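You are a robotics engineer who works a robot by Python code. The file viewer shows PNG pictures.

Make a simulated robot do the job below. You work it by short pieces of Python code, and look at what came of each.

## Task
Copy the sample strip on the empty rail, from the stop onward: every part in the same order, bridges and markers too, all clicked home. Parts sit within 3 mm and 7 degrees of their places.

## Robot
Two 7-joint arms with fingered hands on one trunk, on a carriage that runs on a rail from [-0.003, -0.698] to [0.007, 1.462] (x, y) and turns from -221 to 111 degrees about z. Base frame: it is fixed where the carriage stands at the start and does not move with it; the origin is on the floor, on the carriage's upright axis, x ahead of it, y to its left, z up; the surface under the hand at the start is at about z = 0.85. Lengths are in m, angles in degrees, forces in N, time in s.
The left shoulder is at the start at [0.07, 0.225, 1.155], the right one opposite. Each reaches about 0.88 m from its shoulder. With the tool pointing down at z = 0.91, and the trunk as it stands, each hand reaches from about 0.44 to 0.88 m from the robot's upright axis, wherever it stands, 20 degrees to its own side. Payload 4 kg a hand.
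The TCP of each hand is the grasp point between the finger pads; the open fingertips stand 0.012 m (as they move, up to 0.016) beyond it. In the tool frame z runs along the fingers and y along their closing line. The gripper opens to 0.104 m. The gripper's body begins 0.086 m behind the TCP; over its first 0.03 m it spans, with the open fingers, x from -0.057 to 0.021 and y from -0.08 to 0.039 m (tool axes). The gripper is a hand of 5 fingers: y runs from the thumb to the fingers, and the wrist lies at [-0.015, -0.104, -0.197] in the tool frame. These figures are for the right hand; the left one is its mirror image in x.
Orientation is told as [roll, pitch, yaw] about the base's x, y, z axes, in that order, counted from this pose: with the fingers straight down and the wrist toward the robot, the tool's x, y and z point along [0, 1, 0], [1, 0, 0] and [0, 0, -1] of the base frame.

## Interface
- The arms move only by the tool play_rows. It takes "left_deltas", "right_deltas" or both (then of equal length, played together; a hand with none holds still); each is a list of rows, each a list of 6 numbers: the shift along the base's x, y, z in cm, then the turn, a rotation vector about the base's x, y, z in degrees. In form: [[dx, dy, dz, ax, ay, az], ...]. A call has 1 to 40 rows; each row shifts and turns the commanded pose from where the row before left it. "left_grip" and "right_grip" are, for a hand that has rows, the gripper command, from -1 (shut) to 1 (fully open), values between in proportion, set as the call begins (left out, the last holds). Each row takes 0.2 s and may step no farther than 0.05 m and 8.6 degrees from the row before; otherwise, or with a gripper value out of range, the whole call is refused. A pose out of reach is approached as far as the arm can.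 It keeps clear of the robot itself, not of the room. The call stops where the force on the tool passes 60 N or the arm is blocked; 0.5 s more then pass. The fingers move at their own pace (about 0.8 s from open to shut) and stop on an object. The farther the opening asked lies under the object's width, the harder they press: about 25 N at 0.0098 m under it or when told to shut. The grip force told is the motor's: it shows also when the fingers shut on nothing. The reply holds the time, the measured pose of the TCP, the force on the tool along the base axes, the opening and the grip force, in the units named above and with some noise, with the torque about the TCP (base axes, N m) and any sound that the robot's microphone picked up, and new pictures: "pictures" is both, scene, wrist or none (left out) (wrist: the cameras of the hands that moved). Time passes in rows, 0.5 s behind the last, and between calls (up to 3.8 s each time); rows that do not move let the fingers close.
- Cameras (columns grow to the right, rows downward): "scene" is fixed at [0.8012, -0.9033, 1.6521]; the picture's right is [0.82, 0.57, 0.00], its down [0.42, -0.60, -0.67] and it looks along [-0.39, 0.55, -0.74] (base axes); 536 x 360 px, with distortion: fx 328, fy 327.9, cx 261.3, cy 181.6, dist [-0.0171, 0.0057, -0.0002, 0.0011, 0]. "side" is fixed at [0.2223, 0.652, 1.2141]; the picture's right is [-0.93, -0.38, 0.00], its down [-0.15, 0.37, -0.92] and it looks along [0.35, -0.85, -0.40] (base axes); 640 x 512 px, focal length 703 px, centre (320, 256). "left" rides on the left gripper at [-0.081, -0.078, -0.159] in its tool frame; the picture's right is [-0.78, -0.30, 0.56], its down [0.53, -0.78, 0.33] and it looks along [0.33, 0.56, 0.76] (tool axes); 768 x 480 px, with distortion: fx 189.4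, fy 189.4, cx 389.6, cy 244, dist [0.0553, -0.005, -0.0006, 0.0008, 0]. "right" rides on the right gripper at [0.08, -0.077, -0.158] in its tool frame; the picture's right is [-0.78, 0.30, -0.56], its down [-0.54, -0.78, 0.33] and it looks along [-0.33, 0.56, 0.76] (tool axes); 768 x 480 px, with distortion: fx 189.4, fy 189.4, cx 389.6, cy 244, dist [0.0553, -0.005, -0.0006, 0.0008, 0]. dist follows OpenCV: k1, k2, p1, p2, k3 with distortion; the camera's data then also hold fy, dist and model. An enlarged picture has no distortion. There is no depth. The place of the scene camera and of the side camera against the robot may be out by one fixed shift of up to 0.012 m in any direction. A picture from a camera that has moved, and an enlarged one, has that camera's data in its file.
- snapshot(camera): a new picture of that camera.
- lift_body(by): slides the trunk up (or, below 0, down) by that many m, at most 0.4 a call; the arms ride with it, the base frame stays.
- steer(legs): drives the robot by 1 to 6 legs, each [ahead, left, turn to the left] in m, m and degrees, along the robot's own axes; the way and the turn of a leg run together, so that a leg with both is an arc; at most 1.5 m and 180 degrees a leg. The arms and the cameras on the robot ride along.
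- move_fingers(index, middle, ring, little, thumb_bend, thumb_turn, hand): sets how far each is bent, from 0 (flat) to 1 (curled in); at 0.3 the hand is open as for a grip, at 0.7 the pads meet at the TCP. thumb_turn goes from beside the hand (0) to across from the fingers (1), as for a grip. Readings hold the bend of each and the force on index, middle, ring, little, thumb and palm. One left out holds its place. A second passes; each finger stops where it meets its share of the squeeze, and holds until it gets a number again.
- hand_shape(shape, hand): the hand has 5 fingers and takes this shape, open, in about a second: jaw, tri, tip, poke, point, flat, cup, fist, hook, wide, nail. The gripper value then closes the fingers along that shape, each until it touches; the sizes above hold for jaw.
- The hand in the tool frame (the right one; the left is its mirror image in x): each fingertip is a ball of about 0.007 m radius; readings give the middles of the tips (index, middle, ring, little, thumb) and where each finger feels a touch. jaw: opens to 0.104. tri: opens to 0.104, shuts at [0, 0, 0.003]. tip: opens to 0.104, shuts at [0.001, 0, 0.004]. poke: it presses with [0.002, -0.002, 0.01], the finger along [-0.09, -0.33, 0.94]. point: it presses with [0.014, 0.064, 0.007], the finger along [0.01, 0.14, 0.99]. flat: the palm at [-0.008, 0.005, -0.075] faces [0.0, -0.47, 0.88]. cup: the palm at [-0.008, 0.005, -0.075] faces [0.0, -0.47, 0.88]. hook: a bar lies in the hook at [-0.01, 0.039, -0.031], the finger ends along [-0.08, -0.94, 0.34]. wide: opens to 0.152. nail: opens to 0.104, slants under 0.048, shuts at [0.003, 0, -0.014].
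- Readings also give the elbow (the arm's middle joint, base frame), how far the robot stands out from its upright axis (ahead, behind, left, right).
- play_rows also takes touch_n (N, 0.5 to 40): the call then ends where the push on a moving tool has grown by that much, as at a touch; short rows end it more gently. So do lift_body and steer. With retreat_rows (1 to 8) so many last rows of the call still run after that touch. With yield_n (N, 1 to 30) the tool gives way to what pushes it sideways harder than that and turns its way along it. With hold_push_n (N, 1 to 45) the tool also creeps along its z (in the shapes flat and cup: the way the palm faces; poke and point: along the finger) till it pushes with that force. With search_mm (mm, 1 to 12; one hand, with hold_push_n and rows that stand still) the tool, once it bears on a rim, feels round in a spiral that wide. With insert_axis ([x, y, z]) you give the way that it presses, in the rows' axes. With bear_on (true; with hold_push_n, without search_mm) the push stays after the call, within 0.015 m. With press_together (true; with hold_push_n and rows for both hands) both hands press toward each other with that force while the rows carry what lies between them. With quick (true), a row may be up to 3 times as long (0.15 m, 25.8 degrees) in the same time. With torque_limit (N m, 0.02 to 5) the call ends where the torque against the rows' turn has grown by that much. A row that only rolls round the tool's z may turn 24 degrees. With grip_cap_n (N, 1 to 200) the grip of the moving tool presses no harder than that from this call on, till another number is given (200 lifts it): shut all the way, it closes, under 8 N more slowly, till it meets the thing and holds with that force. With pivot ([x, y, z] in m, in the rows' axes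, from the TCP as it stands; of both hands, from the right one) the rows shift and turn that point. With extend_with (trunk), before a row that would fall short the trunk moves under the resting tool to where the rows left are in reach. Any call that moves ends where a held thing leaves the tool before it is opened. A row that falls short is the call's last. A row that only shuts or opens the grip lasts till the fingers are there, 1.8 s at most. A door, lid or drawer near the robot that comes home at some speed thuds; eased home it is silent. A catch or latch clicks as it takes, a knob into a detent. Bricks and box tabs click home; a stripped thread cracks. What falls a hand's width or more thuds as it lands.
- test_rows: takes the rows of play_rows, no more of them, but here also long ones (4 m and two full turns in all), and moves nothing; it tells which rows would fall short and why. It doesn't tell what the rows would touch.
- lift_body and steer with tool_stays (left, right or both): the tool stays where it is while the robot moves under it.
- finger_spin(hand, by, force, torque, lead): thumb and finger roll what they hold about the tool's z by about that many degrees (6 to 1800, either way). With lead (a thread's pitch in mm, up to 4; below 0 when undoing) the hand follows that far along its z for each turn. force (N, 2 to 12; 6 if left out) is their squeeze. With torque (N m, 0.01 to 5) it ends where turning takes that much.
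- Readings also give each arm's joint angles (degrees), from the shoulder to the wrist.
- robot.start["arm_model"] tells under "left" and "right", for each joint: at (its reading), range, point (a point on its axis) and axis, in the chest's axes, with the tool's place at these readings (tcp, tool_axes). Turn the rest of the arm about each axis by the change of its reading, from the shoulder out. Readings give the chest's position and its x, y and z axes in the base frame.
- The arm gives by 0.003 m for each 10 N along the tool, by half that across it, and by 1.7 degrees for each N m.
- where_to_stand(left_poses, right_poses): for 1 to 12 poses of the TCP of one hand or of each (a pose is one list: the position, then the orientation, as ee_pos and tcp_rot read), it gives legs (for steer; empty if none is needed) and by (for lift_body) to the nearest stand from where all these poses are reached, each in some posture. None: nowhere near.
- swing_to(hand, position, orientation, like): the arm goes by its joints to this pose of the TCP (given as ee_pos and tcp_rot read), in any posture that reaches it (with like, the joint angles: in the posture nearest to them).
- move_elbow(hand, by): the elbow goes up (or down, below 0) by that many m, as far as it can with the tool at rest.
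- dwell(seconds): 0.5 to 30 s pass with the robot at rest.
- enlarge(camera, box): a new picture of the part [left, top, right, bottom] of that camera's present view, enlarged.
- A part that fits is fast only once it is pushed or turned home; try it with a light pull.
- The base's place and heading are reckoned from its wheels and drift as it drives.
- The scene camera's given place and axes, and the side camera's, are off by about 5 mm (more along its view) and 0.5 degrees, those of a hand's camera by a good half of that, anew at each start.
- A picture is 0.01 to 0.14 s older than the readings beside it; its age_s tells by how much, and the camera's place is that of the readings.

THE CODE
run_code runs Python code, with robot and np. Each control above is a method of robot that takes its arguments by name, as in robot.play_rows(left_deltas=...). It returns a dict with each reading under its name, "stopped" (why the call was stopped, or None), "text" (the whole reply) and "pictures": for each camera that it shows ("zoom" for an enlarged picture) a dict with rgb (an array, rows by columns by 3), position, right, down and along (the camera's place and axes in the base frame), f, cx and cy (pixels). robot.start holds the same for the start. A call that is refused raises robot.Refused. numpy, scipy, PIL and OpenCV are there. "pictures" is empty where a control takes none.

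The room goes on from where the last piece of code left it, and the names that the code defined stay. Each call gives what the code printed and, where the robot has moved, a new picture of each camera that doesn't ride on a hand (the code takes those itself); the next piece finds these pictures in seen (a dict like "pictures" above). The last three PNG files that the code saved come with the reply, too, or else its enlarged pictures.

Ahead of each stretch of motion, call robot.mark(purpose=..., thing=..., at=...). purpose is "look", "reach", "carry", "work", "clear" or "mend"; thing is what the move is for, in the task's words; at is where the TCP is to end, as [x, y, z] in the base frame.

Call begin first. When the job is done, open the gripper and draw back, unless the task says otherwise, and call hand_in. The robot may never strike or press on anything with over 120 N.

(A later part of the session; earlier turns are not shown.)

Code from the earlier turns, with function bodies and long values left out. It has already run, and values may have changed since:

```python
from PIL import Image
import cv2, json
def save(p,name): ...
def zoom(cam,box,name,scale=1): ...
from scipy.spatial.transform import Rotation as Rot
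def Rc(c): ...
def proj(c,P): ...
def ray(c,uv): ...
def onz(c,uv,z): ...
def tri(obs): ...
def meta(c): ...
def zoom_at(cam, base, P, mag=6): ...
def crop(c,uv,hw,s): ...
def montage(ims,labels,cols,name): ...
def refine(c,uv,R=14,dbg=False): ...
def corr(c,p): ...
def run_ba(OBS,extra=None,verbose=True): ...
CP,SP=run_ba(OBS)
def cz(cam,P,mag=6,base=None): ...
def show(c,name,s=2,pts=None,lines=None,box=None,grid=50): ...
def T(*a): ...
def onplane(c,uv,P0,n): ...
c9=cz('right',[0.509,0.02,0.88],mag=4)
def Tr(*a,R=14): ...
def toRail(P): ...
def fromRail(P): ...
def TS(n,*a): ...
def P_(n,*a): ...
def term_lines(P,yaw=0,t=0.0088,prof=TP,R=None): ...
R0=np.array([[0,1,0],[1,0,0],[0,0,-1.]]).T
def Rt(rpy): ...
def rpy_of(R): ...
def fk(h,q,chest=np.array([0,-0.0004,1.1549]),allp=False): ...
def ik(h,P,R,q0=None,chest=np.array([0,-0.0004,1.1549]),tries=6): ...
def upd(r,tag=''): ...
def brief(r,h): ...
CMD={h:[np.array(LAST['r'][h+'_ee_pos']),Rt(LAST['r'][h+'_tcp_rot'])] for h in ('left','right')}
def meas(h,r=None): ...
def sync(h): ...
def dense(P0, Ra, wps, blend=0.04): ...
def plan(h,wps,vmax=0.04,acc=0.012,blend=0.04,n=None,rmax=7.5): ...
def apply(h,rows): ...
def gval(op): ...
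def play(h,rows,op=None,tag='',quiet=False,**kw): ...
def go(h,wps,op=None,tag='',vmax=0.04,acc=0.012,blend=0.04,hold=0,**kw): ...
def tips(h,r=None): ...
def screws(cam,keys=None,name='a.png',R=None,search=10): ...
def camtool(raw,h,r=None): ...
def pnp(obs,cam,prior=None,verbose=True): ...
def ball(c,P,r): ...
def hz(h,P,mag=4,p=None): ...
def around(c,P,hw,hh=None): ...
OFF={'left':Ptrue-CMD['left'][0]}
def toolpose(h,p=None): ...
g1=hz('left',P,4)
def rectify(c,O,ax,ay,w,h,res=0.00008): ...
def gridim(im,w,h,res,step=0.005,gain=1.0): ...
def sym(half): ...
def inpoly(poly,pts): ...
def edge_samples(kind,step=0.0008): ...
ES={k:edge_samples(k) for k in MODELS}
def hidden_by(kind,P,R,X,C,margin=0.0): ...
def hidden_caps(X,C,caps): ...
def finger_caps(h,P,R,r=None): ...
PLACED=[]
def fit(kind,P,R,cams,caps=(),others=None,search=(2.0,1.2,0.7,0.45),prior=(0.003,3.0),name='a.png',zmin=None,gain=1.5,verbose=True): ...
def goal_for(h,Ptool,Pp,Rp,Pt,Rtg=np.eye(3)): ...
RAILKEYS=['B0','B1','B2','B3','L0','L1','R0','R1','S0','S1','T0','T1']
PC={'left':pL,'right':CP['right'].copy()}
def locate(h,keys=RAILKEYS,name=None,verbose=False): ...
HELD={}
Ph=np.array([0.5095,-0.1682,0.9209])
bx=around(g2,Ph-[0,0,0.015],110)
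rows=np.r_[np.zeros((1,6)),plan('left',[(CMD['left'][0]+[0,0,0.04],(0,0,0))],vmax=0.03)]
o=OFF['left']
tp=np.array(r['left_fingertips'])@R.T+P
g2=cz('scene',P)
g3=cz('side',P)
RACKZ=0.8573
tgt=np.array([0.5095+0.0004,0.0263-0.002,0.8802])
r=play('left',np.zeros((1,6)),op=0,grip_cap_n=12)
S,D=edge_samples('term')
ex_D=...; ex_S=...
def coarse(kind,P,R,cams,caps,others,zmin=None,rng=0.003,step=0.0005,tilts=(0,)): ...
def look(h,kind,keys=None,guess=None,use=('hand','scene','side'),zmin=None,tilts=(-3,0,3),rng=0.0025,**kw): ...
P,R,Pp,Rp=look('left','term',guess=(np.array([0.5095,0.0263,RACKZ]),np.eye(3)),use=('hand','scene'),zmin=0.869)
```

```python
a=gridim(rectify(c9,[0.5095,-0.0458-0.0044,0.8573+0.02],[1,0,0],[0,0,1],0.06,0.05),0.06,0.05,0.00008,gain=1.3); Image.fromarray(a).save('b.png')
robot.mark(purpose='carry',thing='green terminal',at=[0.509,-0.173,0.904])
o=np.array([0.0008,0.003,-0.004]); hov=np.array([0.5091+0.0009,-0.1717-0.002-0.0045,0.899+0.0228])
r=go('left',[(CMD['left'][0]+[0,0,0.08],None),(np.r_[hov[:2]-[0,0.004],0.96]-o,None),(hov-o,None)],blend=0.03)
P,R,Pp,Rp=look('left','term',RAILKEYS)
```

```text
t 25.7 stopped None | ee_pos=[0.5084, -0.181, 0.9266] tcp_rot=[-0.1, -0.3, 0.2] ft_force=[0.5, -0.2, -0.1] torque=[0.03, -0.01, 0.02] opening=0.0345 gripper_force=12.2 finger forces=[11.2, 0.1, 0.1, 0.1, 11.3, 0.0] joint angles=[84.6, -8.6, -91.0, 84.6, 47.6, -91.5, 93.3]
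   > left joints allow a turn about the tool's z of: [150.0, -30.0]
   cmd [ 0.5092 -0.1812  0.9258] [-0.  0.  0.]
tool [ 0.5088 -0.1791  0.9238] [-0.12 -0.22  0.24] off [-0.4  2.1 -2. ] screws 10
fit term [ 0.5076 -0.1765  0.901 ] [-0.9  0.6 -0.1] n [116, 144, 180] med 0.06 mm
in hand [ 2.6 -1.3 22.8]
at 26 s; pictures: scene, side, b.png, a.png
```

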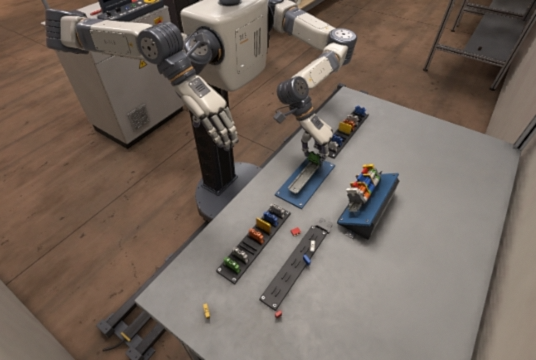

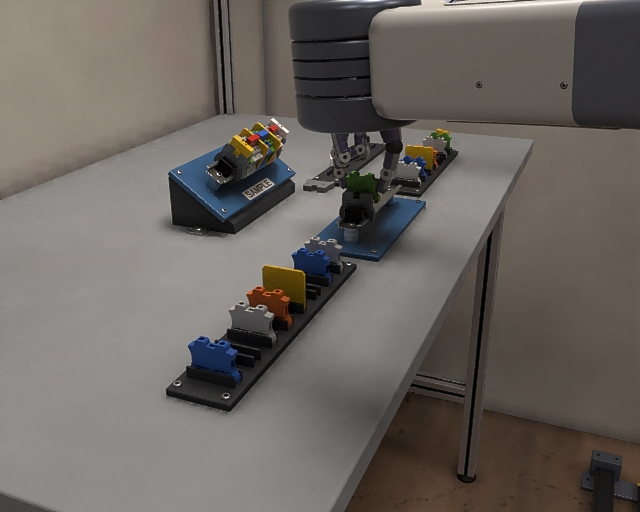

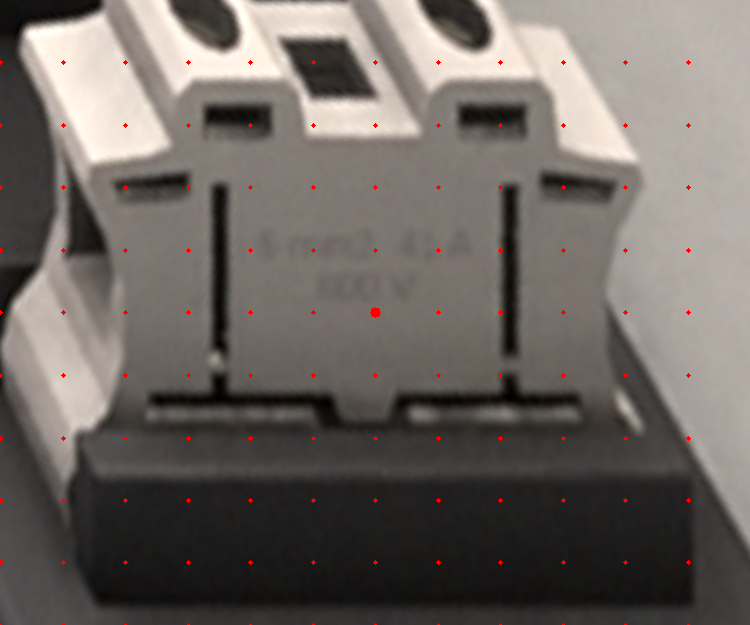

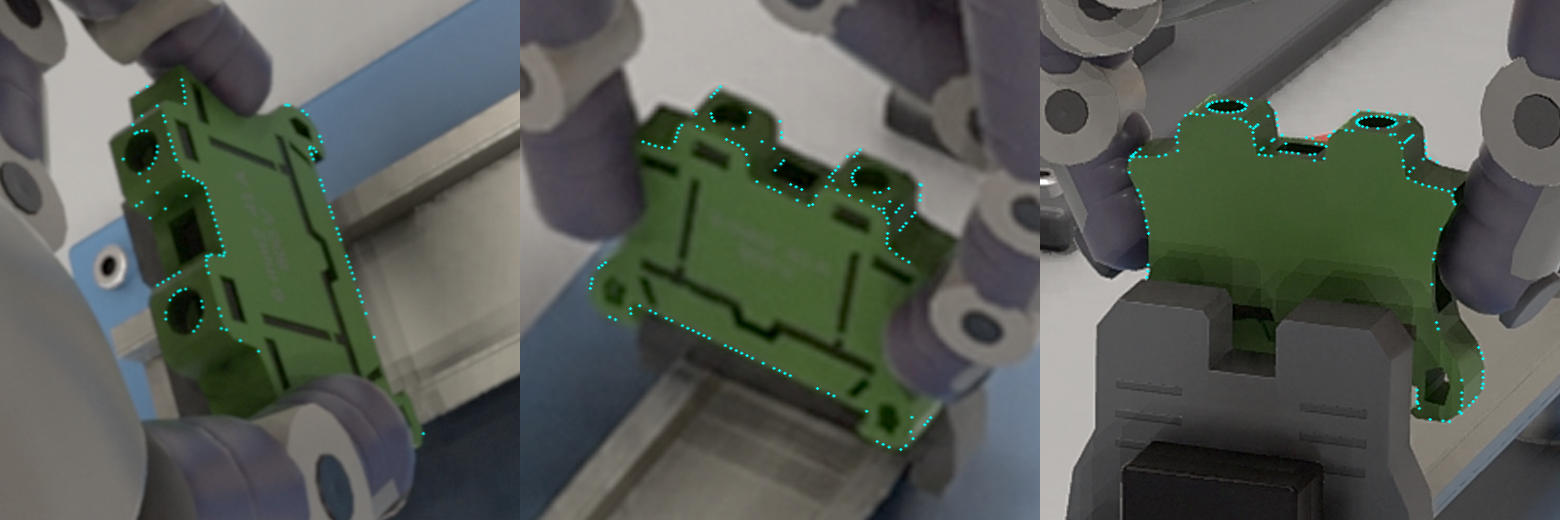

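```python
S,D=ES['term']; ex_S=[];ex_D=[]
for sg in (-1,1):
    for xx in (0.011,0.0122):
        for zz in np.arange(0.018,0.029,0.0012): ex_S.append([sg*xx,-0.00441,zz]); ex_D.append([0,0,1.])
    for xx in np.arange(0.0035,0.0105,0.001): ex_S.append([sg*xx,-0.00441,0.0127]); ex_D.append([1.,0,0])
ES['term']=(np.r_[S,ex_S],np.r_[D,ex_D])
g=goal_for('left',P,Pp,Rp,[0.5091,-0.1722,0.8865],Rot.from_euler('z',0.3,degrees=True).as_matrix())
r=go('left',[((CMD['left'][0]*[1,.6,.4]+g[0]*[0,.4,.6]),g[1]),g],vmax=0.008,acc=0.004)
P,R,Pp,Rp=look('left','term',RAILKEYS)
```

```text
t 26.7 stopped None | ee_pos=[0.5108, -0.1786, 0.9114] tcp_rot=[0.7, -0.7, 0.9] ft_force=[0.2, -0.4, -0.1] torque=[0.02, -0.01, 0.0] opening=0.0345 gripper_force=11.8 finger forces=[11.2, 0.0, 0.0, 0.0, 11.2, 0.0] joint angles=[83.5, -8.8, -92.4, 84.0, 46.3, -91.3, 93.9]
   > left joints allow a turn about the tool's z of: [150.0, -30.0]
   cmd [ 0.5104 -0.1772  0.9113] [ 0.9 -0.6  0.4]
tool [ 0.5105 -0.176   0.9096] [ 0.67 -0.58  0.78] off [ 0.1  1.3 -1.6] screws 10
fit term [ 0.509  -0.1731  0.887 ] [0.  0.2 0.4] n [87, 179, 165] med 0.06 mm
in hand [ 2.6 -1.7 22.6]
at 27 s; pictures: scene, side, a.png
```

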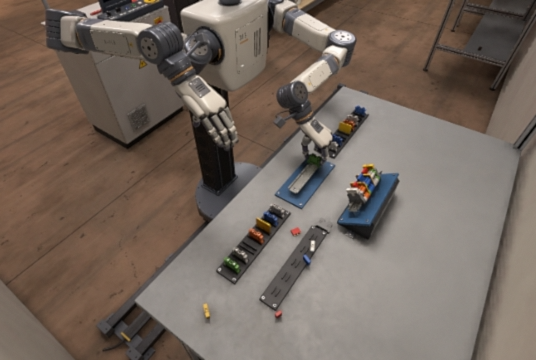

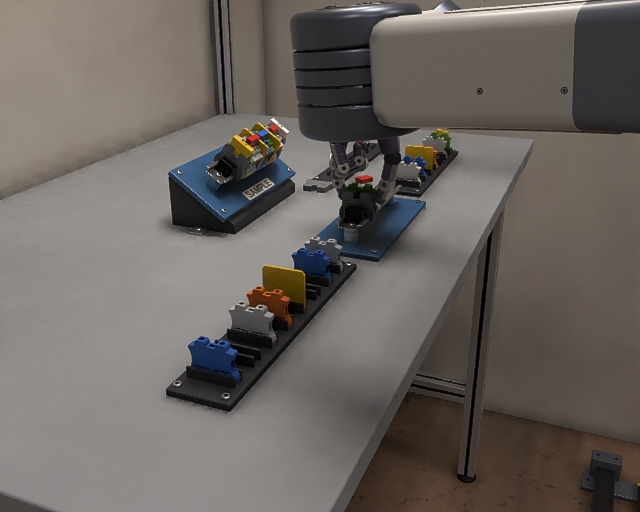

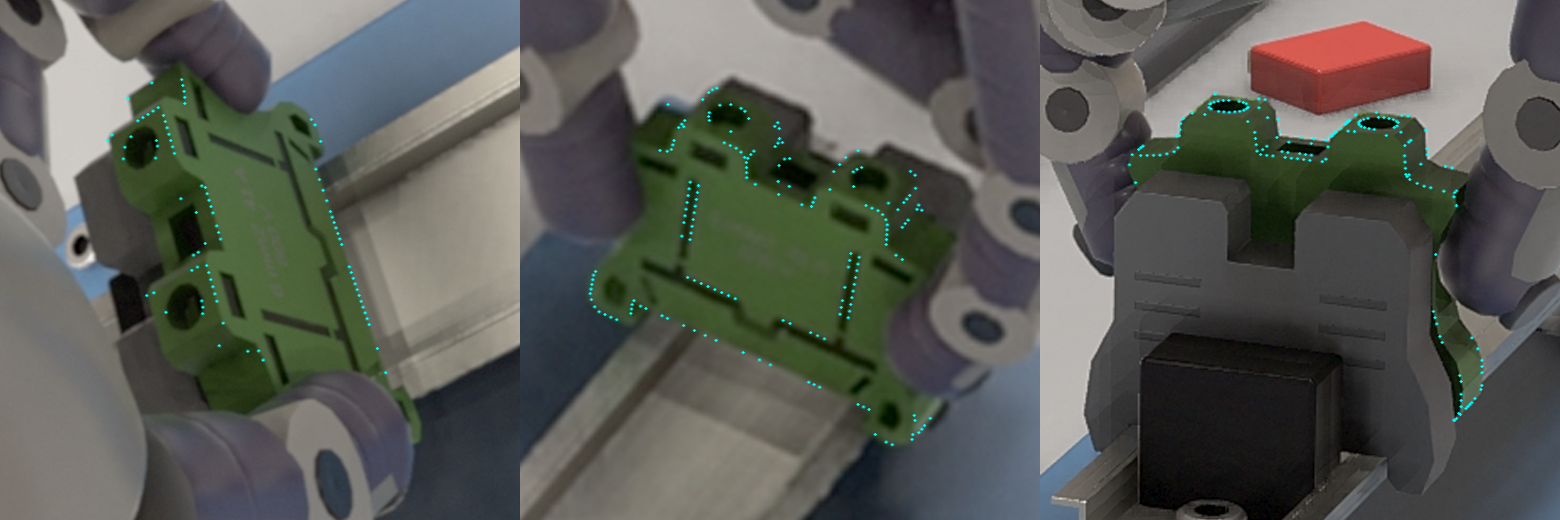

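```python
robot.mark(purpose='work',thing='green terminal',at=[0.510,-0.1745,0.9037])
rows=[[0.0,0.12,-0.10,0,0,0],[0,0.06,-0.12,0,0,0]]+[[0,0,-0.14,0,0,0]]*8
r=play('left',rows,touch_n=8)
print(r.get('left_touch'))
P,R,Pp,Rp=look('left','term',RAILKEYS)
```

```text
t 29.1 stopped stopped in row 10 (left hand): the force on the tool changed by as much as was asked; the commanded pose now lies on the row's line, as far along as the tool got | ee_pos=[0.5104, -0.1756, 0.9041] tcp_rot=[0.6, -0.8, 0.9] ft_force=[0.3, -0.9, 1.9] torque=[-0.02, 0.0, 0.01] opening=0.0341 gripper_force=12.0 finger forces=[12.0, 0.0, 0.1, 0.1, 11.8, 0.0] joint angles=[82.7, -8.4, -92.7, 84.3, 45.4, -90.9, 94.1]
   > left joints allow a turn about the tool's z of: [150.0, -30.0]
   > heard: snap
   > stopped in row 10 (left hand): the force on the tool changed by as much as was asked; the commanded pose now lies on the row's line, as far along as the tool got
   cmd [ 0.5104 -0.1756  0.9041] [ 0.6 -0.8  0.9]
[[-0.0002, 0.0189, 0.0046], None, None, None, [-0.0005, -0.0217, 0.0026]]
tool [ 0.5103 -0.1744  0.9035] [ 0.54 -0.76  0.73] off [-0.1  1.2 -0.6] screws 9
fit term [ 0.5091 -0.1715  0.8811] [0.1 0.  0.5] n [159, 204, 136] med 0.06 mm
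in hand [ 2.7 -1.4 22.4]
at 29 s; pictures: scene, side, a.png
```

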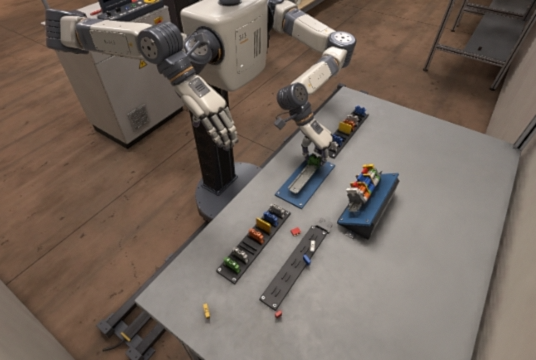

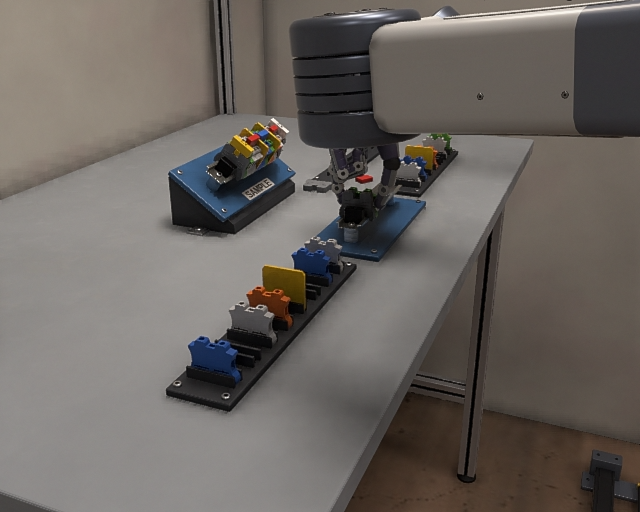

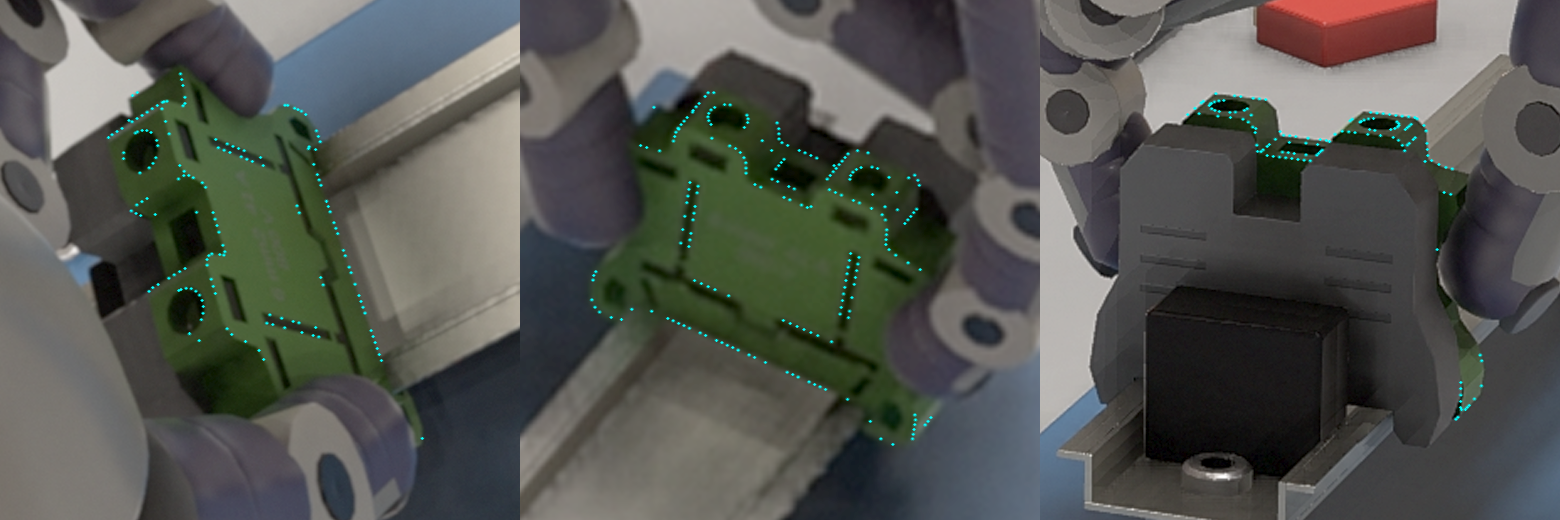

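```python
PLACED.append(('term',Pp,Rp))
def release(h,thing,op=0.053,up=0.04,rpy=(0,0,0),side=(0,0,0)):
    robot.mark(purpose='clear',thing=thing,at=(CMD[h][0]+[0,0,up]+side).round(4).tolist())
    rows=np.r_[np.zeros((1,6)),plan(h,[(CMD[h][0]+[0,0,up*0.6]+side,None),(CMD[h][0]+[0,0,up]+side,rpy)],vmax=0.03)]
    return play(h,rows,op=op,quiet=True)
def pick_rack(h,thing,x,y,o,dy=-0.002,tipz=0.019,rpy=(0,0,0),cap=12,op=0.053,zt=0.955,hover=0.025):
    Rg=Rt(rpy); tgt=np.array([x,y+dy,RACKZ+tipz])-Rg@[0,-0.0006,0.0038]
    robot.mark(purpose='reach',thing=thing,at=tgt.round(4).tolist())
    r=go(h,[(np.r_[tgt[:2],zt]-o,rpy),(tgt+[0,0,hover]-o,None)],blend=0.03,op=op,quiet=True)
    if r['stopped']: brief(r,h); return None
    P,R=locate(h,list(SP))
    r=go(h,[(CMD[h][0]+tgt-P,Rg@R.T@CMD[h][1])],vmax=0.015,acc=0.006,quiet=True)
    if r['stopped']: brief(r,h); return None
    P,R=locate(h,list(SP)); e=P-tgt; print('grip error mm',(e*1000).round(1))
    if abs(e[1])>0.0012 or abs(e[2])>0.002: print('not closing'); return None
    r=play(h,np.zeros((1,6)),op=0,grip_cap_n=cap); print(r.get(h+'_touch'))
    HELD[h]=(R.T@(np.array([P[0]-0.001,y,RACKZ])-P),R.T); return r
def carry(h,thing,kind,yslot,o,gap=0.0045,zb=0.899,zt=0.96,lift=0.08,**kw):
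    a,b=HELD[h]; Rg=b.T; hov=np.array([0.5091,yslot-gap,zb])-Rg@a
    robot.mark(purpose='carry',thing=thing,at=(np.array([0.5091,yslot,0.881])-Rg@a).round(4).tolist())
    r=go(h,[(CMD[h][0]+[0,0,lift],None),(np.r_[hov[:2]-[0,0.004],zt]-o,Rg),(hov-o,None)],blend=0.03)
    if r['stopped']: return None
    return look(h,kind,RAILKEYS,**kw)
release('left','green terminal')
r=pick_rack('left','white terminal 1',0.5095,-0.0456,np.array([-0.0008,0.0012,-0.0022]))
if r: st=carry('left','white terminal 1','term',-0.1804,np.array([-0.0003,0.002,-0.002]))
```

```text
tool [ 0.5098 -0.0466  0.9055] [ 0.04 -0.09 -0.26] off [-1.1  2.2 -1.8] screws 7
tool [ 0.5103 -0.048   0.8803] [ 0.04 -0.12 -0.26] off [-0.8  1.8 -1.6] screws 6
grip error mm [ 0.2 -0.4  0.2]
t 36.0 stopped None | ee_pos=[0.5093, -0.0488, 0.8816] tcp_rot=[0.1, -0.2, -0.2] ft_force=[-0.3, -0.3, 1.0] torque=[0.01, 0.0, -0.01] opening=0.0356 gripper_force=12.3 finger forces=[11.0, 0.0, 0.1, 0.0, 11.0, 0.0] joint angles=[79.7, 13.5, -93.5, 105.4, 41.7, -89.0, 93.5]
   > left joints allow a turn about the tool's z of: [230.0, -100.0]
   cmd [ 0.5112 -0.0498  0.8819] [-0.   0.1  0.3]
[[0.0, 0.0187, 0.0047], None, None, None, [-0.0002, -0.0216, 0.0035]]
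t 38.5 stopped None | ee_pos=[0.5101, -0.1891, 0.9244] tcp_rot=[0.1, -0.2, -0.3] ft_force=[-0.8, -0.5, 0.8] torque=[-0.01, 0.0, -0.01] opening=0.0355 gripper_force=11.9 finger forces=[10.8, 0.0, 0.1, 0.1, 10.8, 0.0] joint angles=[83.8, -10.1, -90.5, 82.4, 46.8, -91.3, 91.8]
   > left joints allow a turn about the tool's z of: [140.0, -30.0]
   cmd [ 0.5104 -0.1893  0.924 ] [ 0.  -0.1 -0.3]
tool [ 0.5105 -0.1879  0.9222] [ 0.12 -0.18 -0.27] off [ 0.1  1.4 -1.8] screws 9
fit term [ 0.5092 -0.185   0.8997] [-0.9  0.1  0.7] n [200, 197, 194] med 0.04 mm
in hand [ 2.8 -1.3 22.5]
at 38 s; pictures: scene, side, a.png
```

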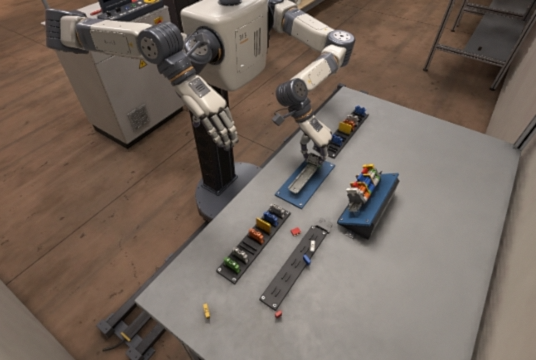

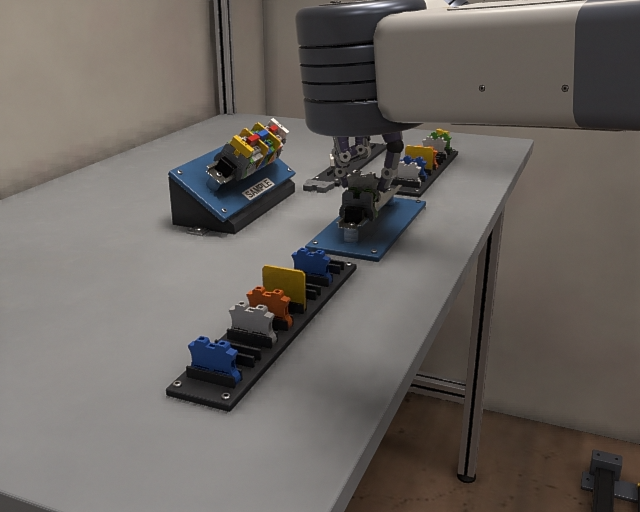

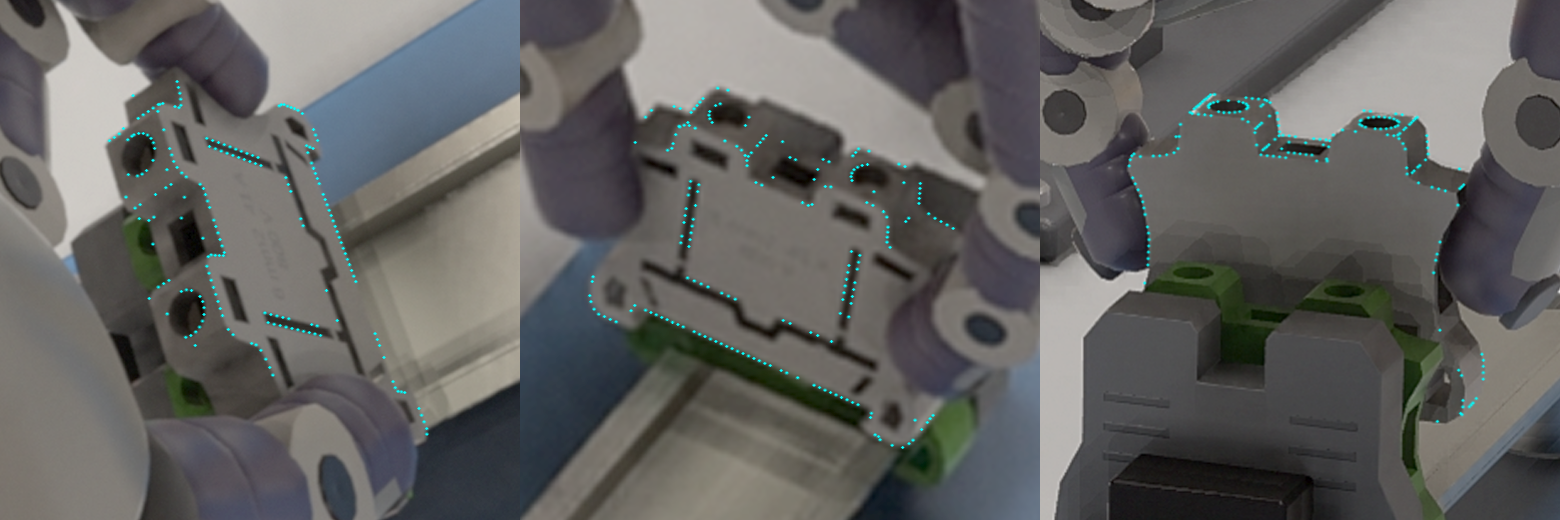

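```python
def lower(h,kind,st,yslot,gap=0.0007,zb=0.8863,**kw):
    P,R,Pp,Rp=st; g=goal_for(h,P,Pp,Rp,[0.5091,yslot-gap,zb])
    r=go(h,[((CMD[h][0]*[0.3,.6,.4]+g[0]*[0.7,.4,.6]),g[1]),g],vmax=0.008,acc=0.004,quiet=True)
    print('F',r[h+'_ft_force'],r['stopped'])
    return look(h,kind,RAILKEYS,**kw)
def press(h,thing,kind,st,yslot,bias=0.0005,touch=8,n=9,**kw):
    P,R,Pp,Rp=st; d=np.array([0.5091,yslot+bias,0.881])-Pp
    robot.mark(purpose='work',thing=thing,at=(CMD[h][0]+d).round(4).tolist())
    rows=[[d[0]*70,d[1]*65,-0.10,0,0,0],[d[0]*30,d[1]*35,-0.12,0,0,0]]+[[0,0,-0.14,0,0,0]]*n
    r=play(h,rows,touch_n=touch); snap='snap' in r['text'] or 'click' in r['text']
    st=look(h,kind,RAILKEYS,**kw); print('SNAP' if snap else 'NO SNAP')
    return snap,st
def near_ok(st,yslot,tol=0.0025):
    Pp,Rp=st[2:]; return abs(Pp[0]-0.5091)<0.0016 and abs(Pp[1]-yslot)<tol and np.degrees(Rot.from_matrix(Rp).magnitude())<2.5
ys=-0.1804
st=lower('left','term',st,ys)
if near_ok(st,ys): snap,st=press('left','white terminal 1','term',st,ys)
```

```text
F [-0.7, 0.6, -1.1] None
tool [ 0.5103 -0.1848  0.9094] [ 0.77 -0.28 -1.  ] off [ 0.1  1.  -1.1] screws 9
fit term [ 0.5093 -0.181   0.8869] [ 0.2 -0.5 -1.2] n [156, 187, 182] med 0.06 mm
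in hand [ 3.4 -1.2 22.5]
t 42.3 stopped stopped in row 10 (left hand): the force on the tool changed by as much as was asked; the commanded pose now lies on the row's line, as far along as the tool got | ee_pos=[0.5095, -0.1869, 0.9053] tcp_rot=[1.0, -0.3, -0.9] ft_force=[0.5, -0.6, 2.2] torque=[0.04, 0.03, -0.01] opening=0.0341 gripper_force=12.1 finger forces=[11.6, 0.0, 0.0, 0.0, 11.0, 0.0] joint angles=[82.1, -9.6, -92.0, 82.6, 45.1, -90.3, 91.7]
   > left joints allow a turn about the tool's z of: [140.0, -30.0]
   > heard: snap
   > stopped in row 10 (left hand): the force on the tool changed by as much as was asked; the commanded pose now lies on the row's line, as far along as the tool got
   cmd [ 0.5095 -0.1869  0.9053] [ 1.  -0.3 -0.9]
tool [ 0.51   -0.1838  0.9034] [ 0.76 -0.27 -0.97] off [ 0.5  3.1 -1.9] screws 9
fit term [ 0.509  -0.1804  0.8811] [-0.   0.1 -0.3] n [161, 210, 171] med 0.06 mm
in hand [ 3.1 -1.1 22.3]
SNAP
at 42 s; pictures: scene, side, a.png
```

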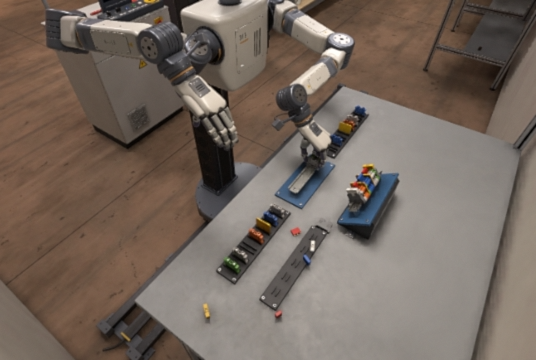

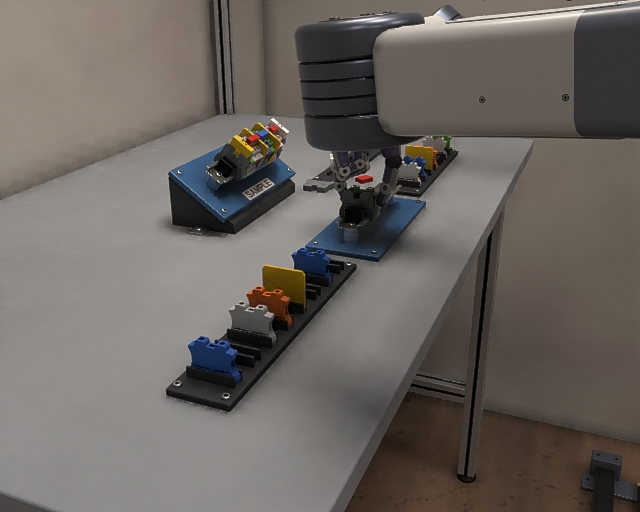

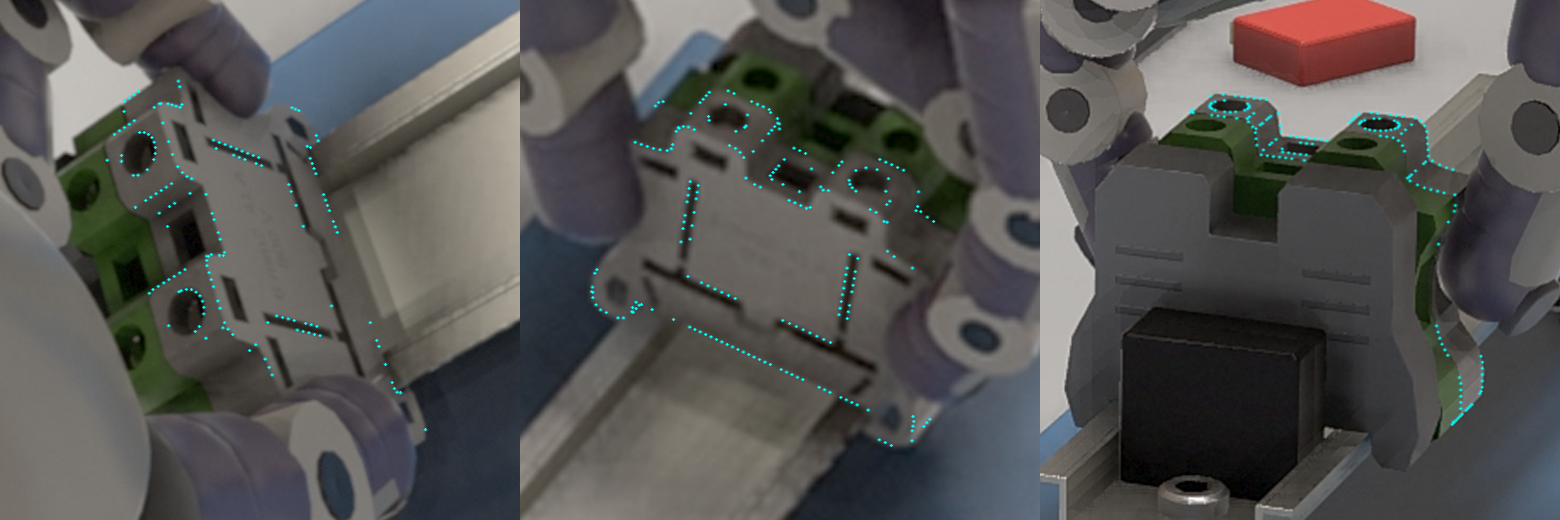

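```python
PLACED.append(('term',st[2],st[3]))
release('left','white terminal 1')
ys=-0.1893
r=pick_rack('left','white terminal 2',0.5096,0.1342,np.array([-0.0005,0.0012,-0.0022]),dy=-0.0018)
if r:
    st=carry('left','white terminal 2','term',ys,np.array([0.0,0.0016,-0.002]))
    if st and abs(st[2][1]-ys+0.0045)<0.003 and np.degrees(Rot.from_matrix(st[3]).magnitude())<4:
        st=lower('left','term',st,ys)
        if near_ok(st,ys): snap,st=press('left','white terminal 2','term',st,ys)
```

```text
tool [0.5091 0.1345 0.9034] [-0.12  0.05 -0.63] off [-1.6  3.3 -3.9] screws 2
tool [0.5096 0.1336 0.8811] [-0.09  0.01  0.01] off [-2.2  4.4 -2.8] screws 4
grip error mm [-0.6  1.2  1. ]
t 49.9 stopped None | ee_pos=[0.5106, 0.1325, 0.8827] tcp_rot=[-0.2, 0.0, 0.0] ft_force=[-0.2, 0.1, -0.2] torque=[0.0, -0.01, -0.03] opening=0.0359 gripper_force=11.6 finger forces=[11.1, 0.0, 0.1, 0.0, 11.1, 0.0] joint angles=[77.5, 45.6, -90.7, 122.3, 40.9, -79.5, 81.8]
   > left joints allow a turn about the tool's z of: [230.0, -100.0]
   cmd [0.5118 0.1291 0.884 ] [ 0.1 -0.   0.6]
[[0.0002, 0.0189, 0.0039], None, None, None, [0.0004, -0.021, 0.0029]]
t 53.2 stopped None | ee_pos=[0.5101, -0.1935, 0.9223] tcp_rot=[-0.1, -0.1, -0.3] ft_force=[0.2, 0.5, -0.4] torque=[0.0, 0.02, 0.03] opening=0.0352 gripper_force=11.9 finger forces=[10.9, 0.0, 0.0, 0.0, 10.8, 0.0] joint angles=[82.9, -10.5, -89.8, 81.8, 45.8, -91.3, 91.3]
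   > left joints allow a turn about the tool's z of: [140.0, -30.0]
   cmd [ 0.5101 -0.196   0.9248] [-0.1  0.   0. ]
tool [ 0.5102 -0.1918  0.9208] [-0.25 -0.07 -0.46] off [ 0.1  4.2 -4.1] screws 9
fit term [ 0.5093 -0.1907  0.8973] [-0.5 -0.  -0.1] n [183, 209, 133] med 0.05 mm
in hand [ 1.3 -1.  23.4]
at 53 s; pictures: scene, side, a.png
```

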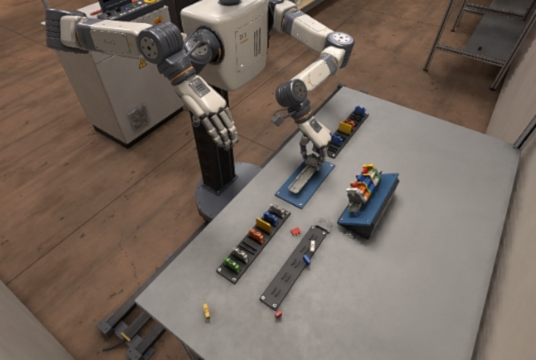

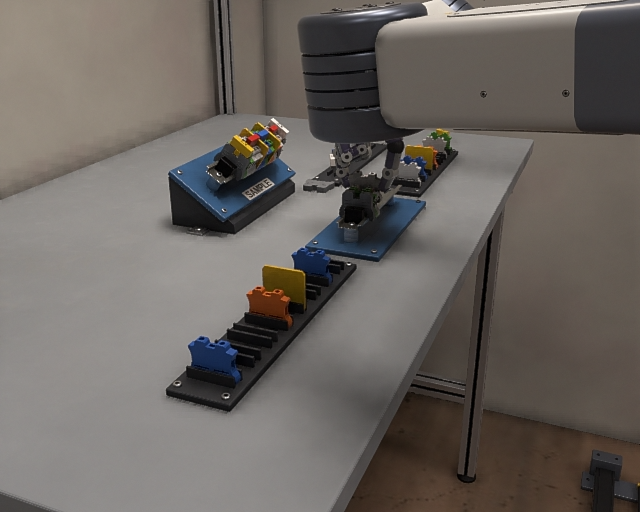

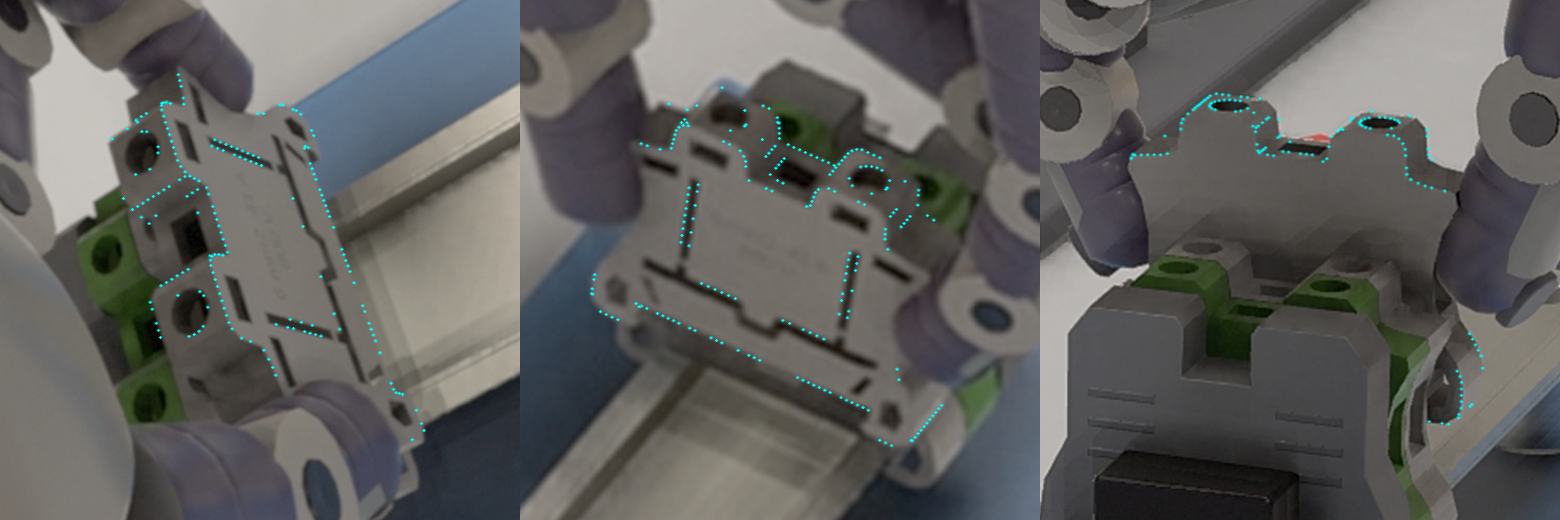

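```python
import re
def play(h,rows,op=None,tag='',quiet=False,**kw):
    rows=np.array(rows,float); a={h+'_deltas':rows.tolist()}; bias=CMD[h][0]-meas(h)[0]
    if op is not None: a[h+'_grip']=gval(op)
    r=upd(robot.play_rows(**a,**kw),tag)
    m=re.search(r'row (\d+)',r['stopped'] or '')
    if m and "row's line" in r['stopped']:
        k=int(m.group(1)); apply(h,rows[:k]); d=rows[k-1,:3]
        if np.linalg.norm(d)>0: d=d/np.linalg.norm(d); CMD[h][0]=CMD[h][0]+d*((meas(h)[0]+bias-CMD[h][0])@d)
    elif r['stopped'] or any(k in kw for k in ('hold_push_n','yield_n','pivot')): CMD[h]=[meas(h)[0]+bias,meas(h)[1]]
    else: apply(h,rows)
    if not quiet: brief(r,h); print('   cmd',CMD[h][0],rpy_of(CMD[h][1]).round(1))
    return r
st=lower('left','term',st,ys,gap=0.0011)
if near_ok(st,ys): snap,st=press('left','white terminal 2','term',st,ys)
```

```text
F [-0.4, -0.1, -0.3] None
tool [ 0.51   -0.191   0.9111] [ 0.16  0.23 -0.45] off [ 0.1  4.9 -2.7] screws 9
fit term [ 0.509  -0.1898  0.8877] [-0.2  0.4 -0. ] n [177, 223, 172] med 0.06 mm
in hand [ 1.2 -0.9 23.4]
t 56.8 stopped stopped in row 11 (left hand): the force on the tool changed by as much as was asked; the commanded pose now lies on the row's line, as far along as the tool got | ee_pos=[0.5089, -0.1919, 0.9068] tcp_rot=[-0.1, -0.1, -0.3] ft_force=[0.0, 0.7, 1.4] torque=[-0.01, -0.02, 0.03] opening=0.0346 gripper_force=12.1 finger forces=[12.1, 0.0, 0.1, 0.0, 11.7, 0.1] joint angles=[81.7, -10.6, -91.7, 81.2, 44.9, -89.9, 92.2]
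   > left joints allow a turn about the tool's z of: [140.0, -30.0]
   > heard: snap
   > stopped in row 11 (left hand): the force on the tool changed by as much as was asked; the commanded pose now lies on the row's line, as far along as the tool got
   cmd [ 0.51   -0.195   0.9078] [0.4 0.  0.1]
tool [ 0.5101 -0.1911  0.9043] [-0.02 -0.11 -0.37] off [ 0.1  3.9 -3.5] screws 9
fit term [ 0.5092 -0.1897  0.8809] [-0.1  0.  -1.7] n [133, 209, 111] med 0.08 mm
in hand [ 1.4 -1.  23.4]
SNAP
at 57 s; pictures: scene, side, a.png
```

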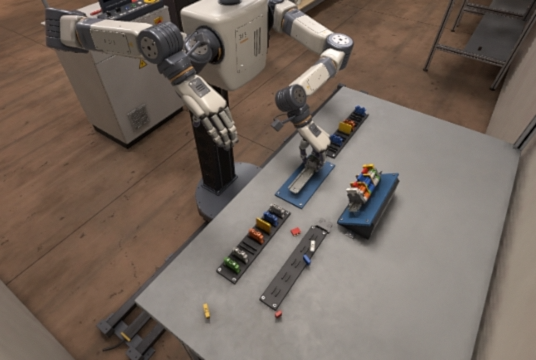

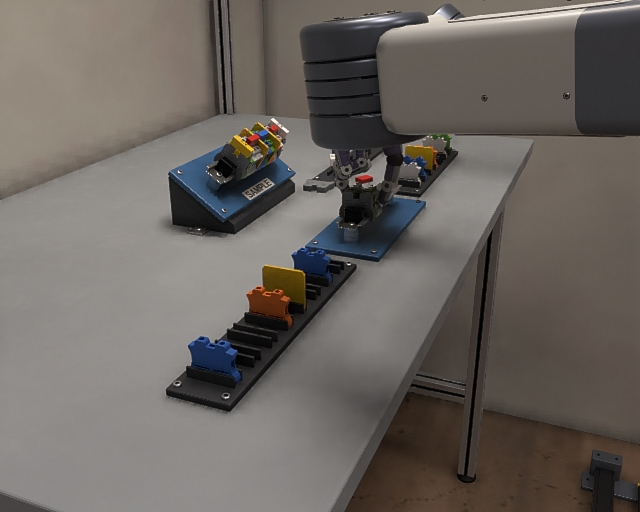

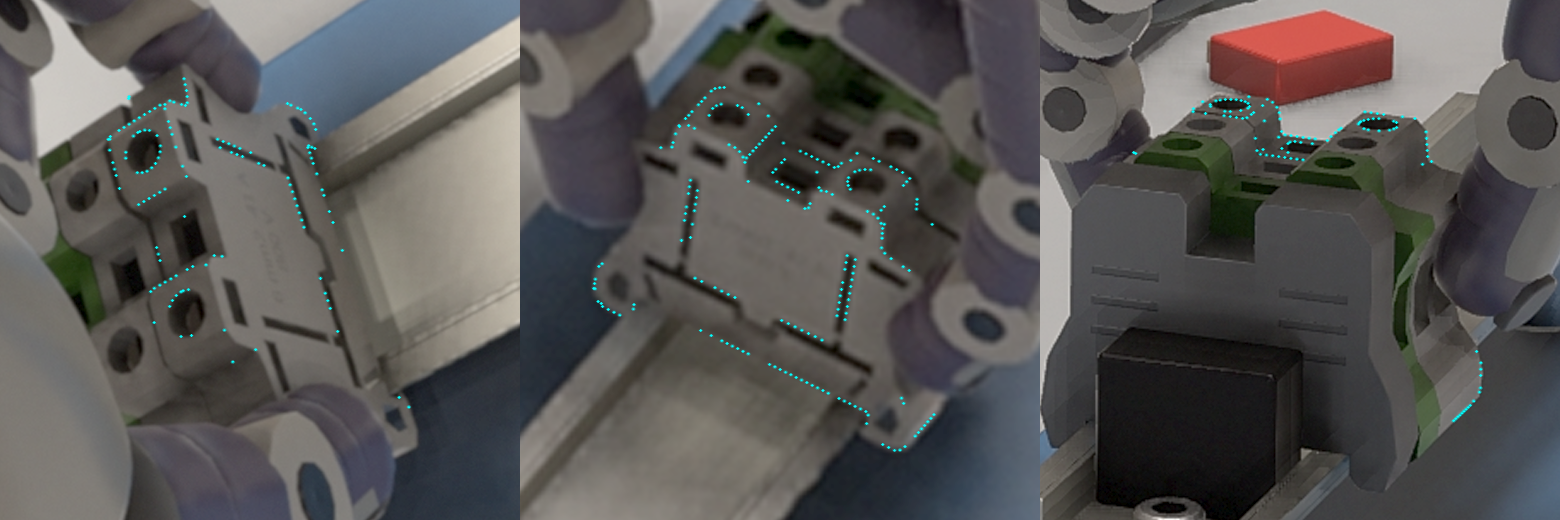

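```python
P,R,Pp,Rp=look('left','term',RAILKEYS,guess=(st[2],Rot.from_euler('z',-2.5,degrees=True).as_matrix()),tilts=(0,),rng=0.001)
g1=hz('left',[0.509,-0.18,0.91],6,PC['left']); o=show(g1,None,s=2); Image.fromarray((255*(o/255.)**0.6).astype(np.uint8)).save('b.png')
```

```text
tool [ 0.5101 -0.1911  0.9043] [-0.02 -0.11 -0.37] off [ 0.1  3.9 -3.5] screws 9
fit term [ 0.5091 -0.1897  0.881 ] [-0.1  0.3 -2.4] n [168, 203, 115] med 0.07 mm
in hand [ 1.5 -1.1 23.3]
at 57 s; pictures: a.png, b.png
```

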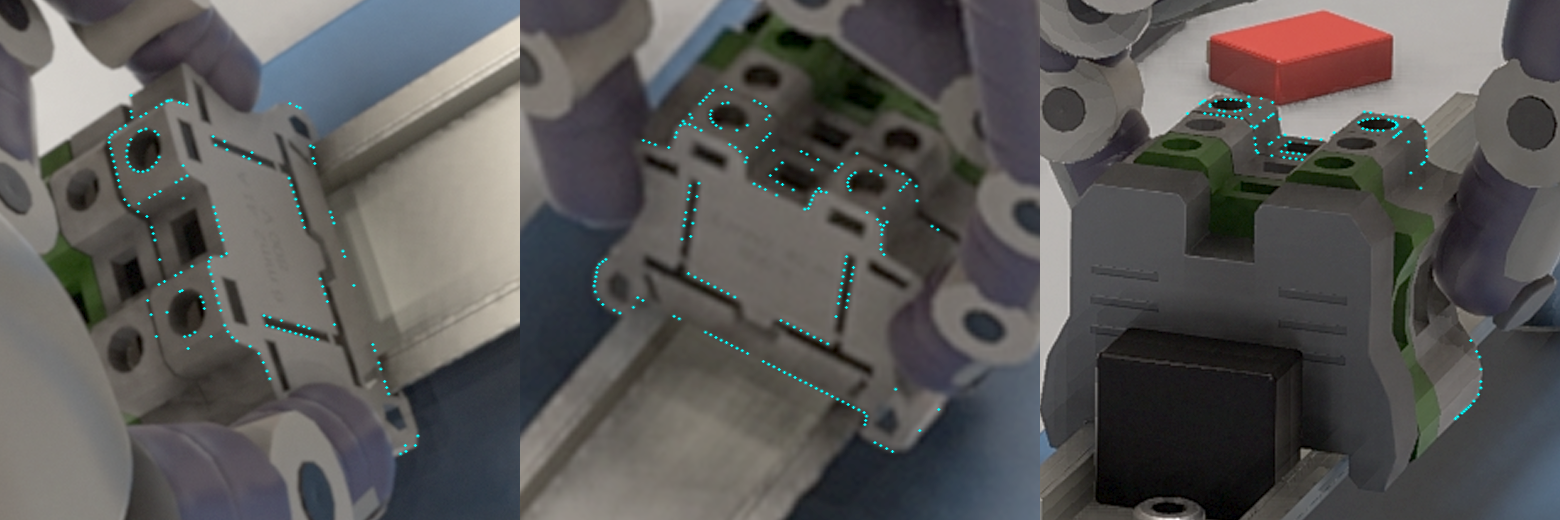

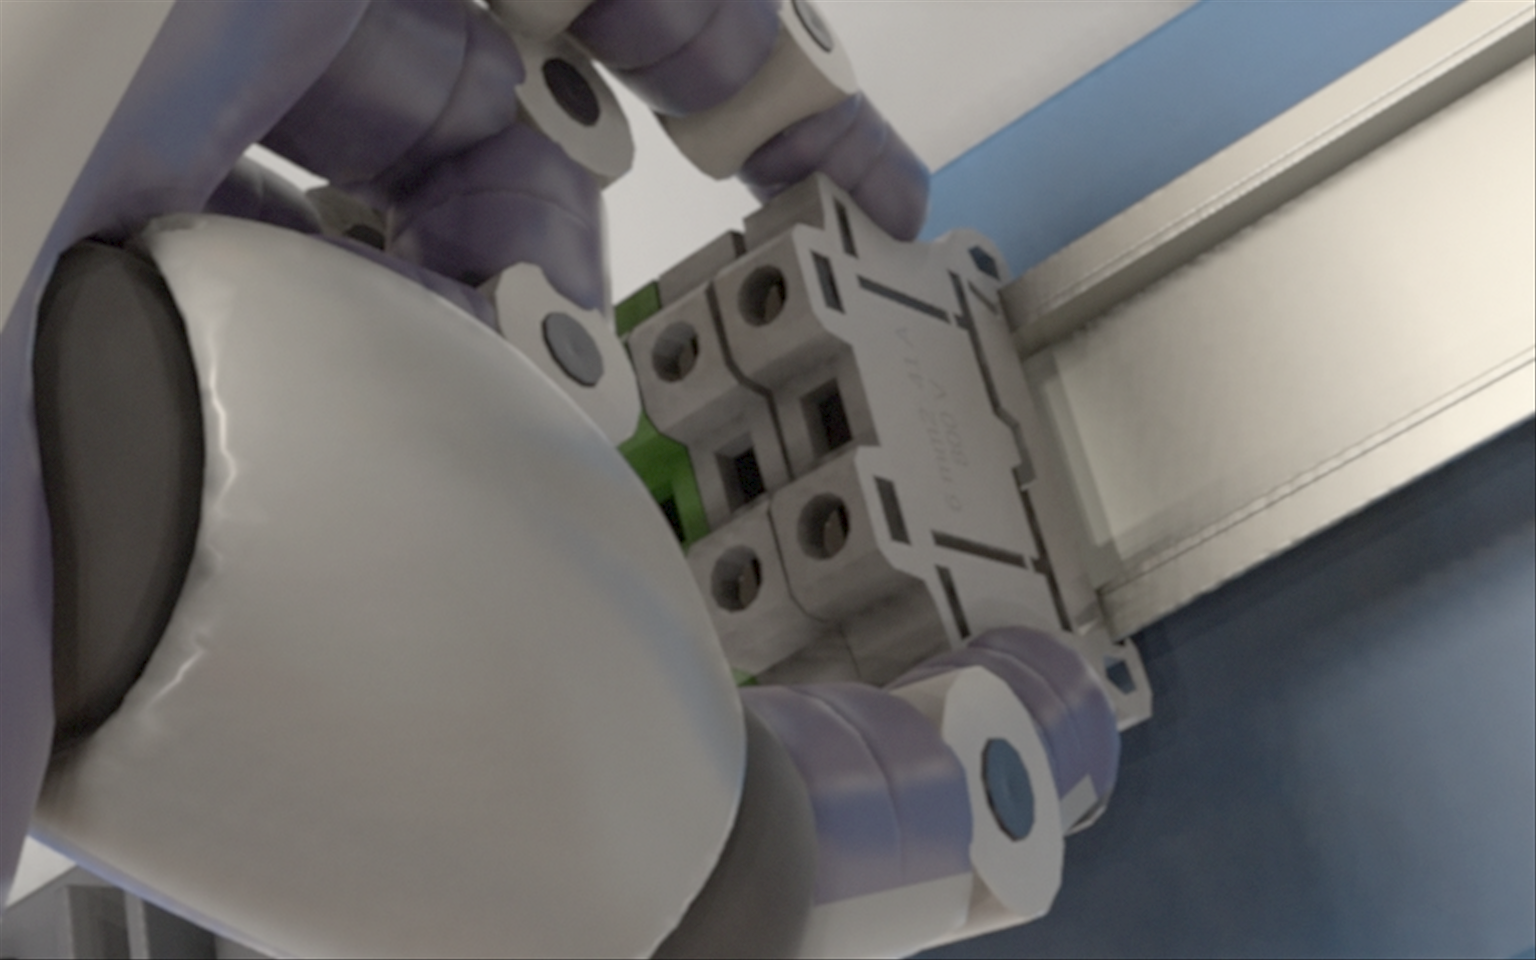

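```python
robot.mark(purpose='work',thing='white terminal 2',at=[0.510,-0.1905,0.9045])
r=play('left',[[0,0.09,0,0,0,1.3],[0,0.09,0,0,0,1.3],[0]*6,[0]*6]); print(r['left_mean force'],r['left_touch'])
P,R,Pp,Rp=look('left','term',RAILKEYS,guess=(Pp,Rot.from_euler('z',-1.5,degrees=True).as_matrix()),tilts=(0,),rng=0.001)
g1=hz('left',[0.509,-0.18,0.91],6,PC['left']); o=show(g1,None,s=2); Image.fromarray((255*(o/255.)**0.6).astype(np.uint8)).save('b.png')
```

```text
t 57.9 stopped None | ee_pos=[0.5099, -0.1916, 0.908] tcp_rot=[0.3, 0.0, 2.1] ft_force=[2.6, -2.9, 1.9] torque=[0.01, -0.04, -0.11] opening=0.0349 gripper_force=12.5 finger forces=[13.3, 0.0, 0.1, 0.1, 11.1, 0.0] joint angles=[81.6, -11.3, -91.6, 80.5, 44.8, -91.7, 93.8]
   > left joints allow a turn about the tool's z of: [140.0, -20.0]
   cmd [ 0.51   -0.1932  0.9078] [0.4 0.  2.7]
[2.25, -2.85, 2.29] [[-0.0008, 0.0205, 0.0042], None, None, None, [-0.0009, -0.0217, 0.0023]]
tool [ 0.5098 -0.1901  0.9042] [ 0.29 -0.09  2.04] off [-0.2  3.1 -3.6] screws 9
fit term [ 0.5091 -0.1896  0.8811] [-0.1  0.1 -2. ] n [181, 199, 108] med 0.06 mm
in hand [ 0.4 -0.8 23.2]
at 58 s; pictures: scene, side, a.png, b.png
```

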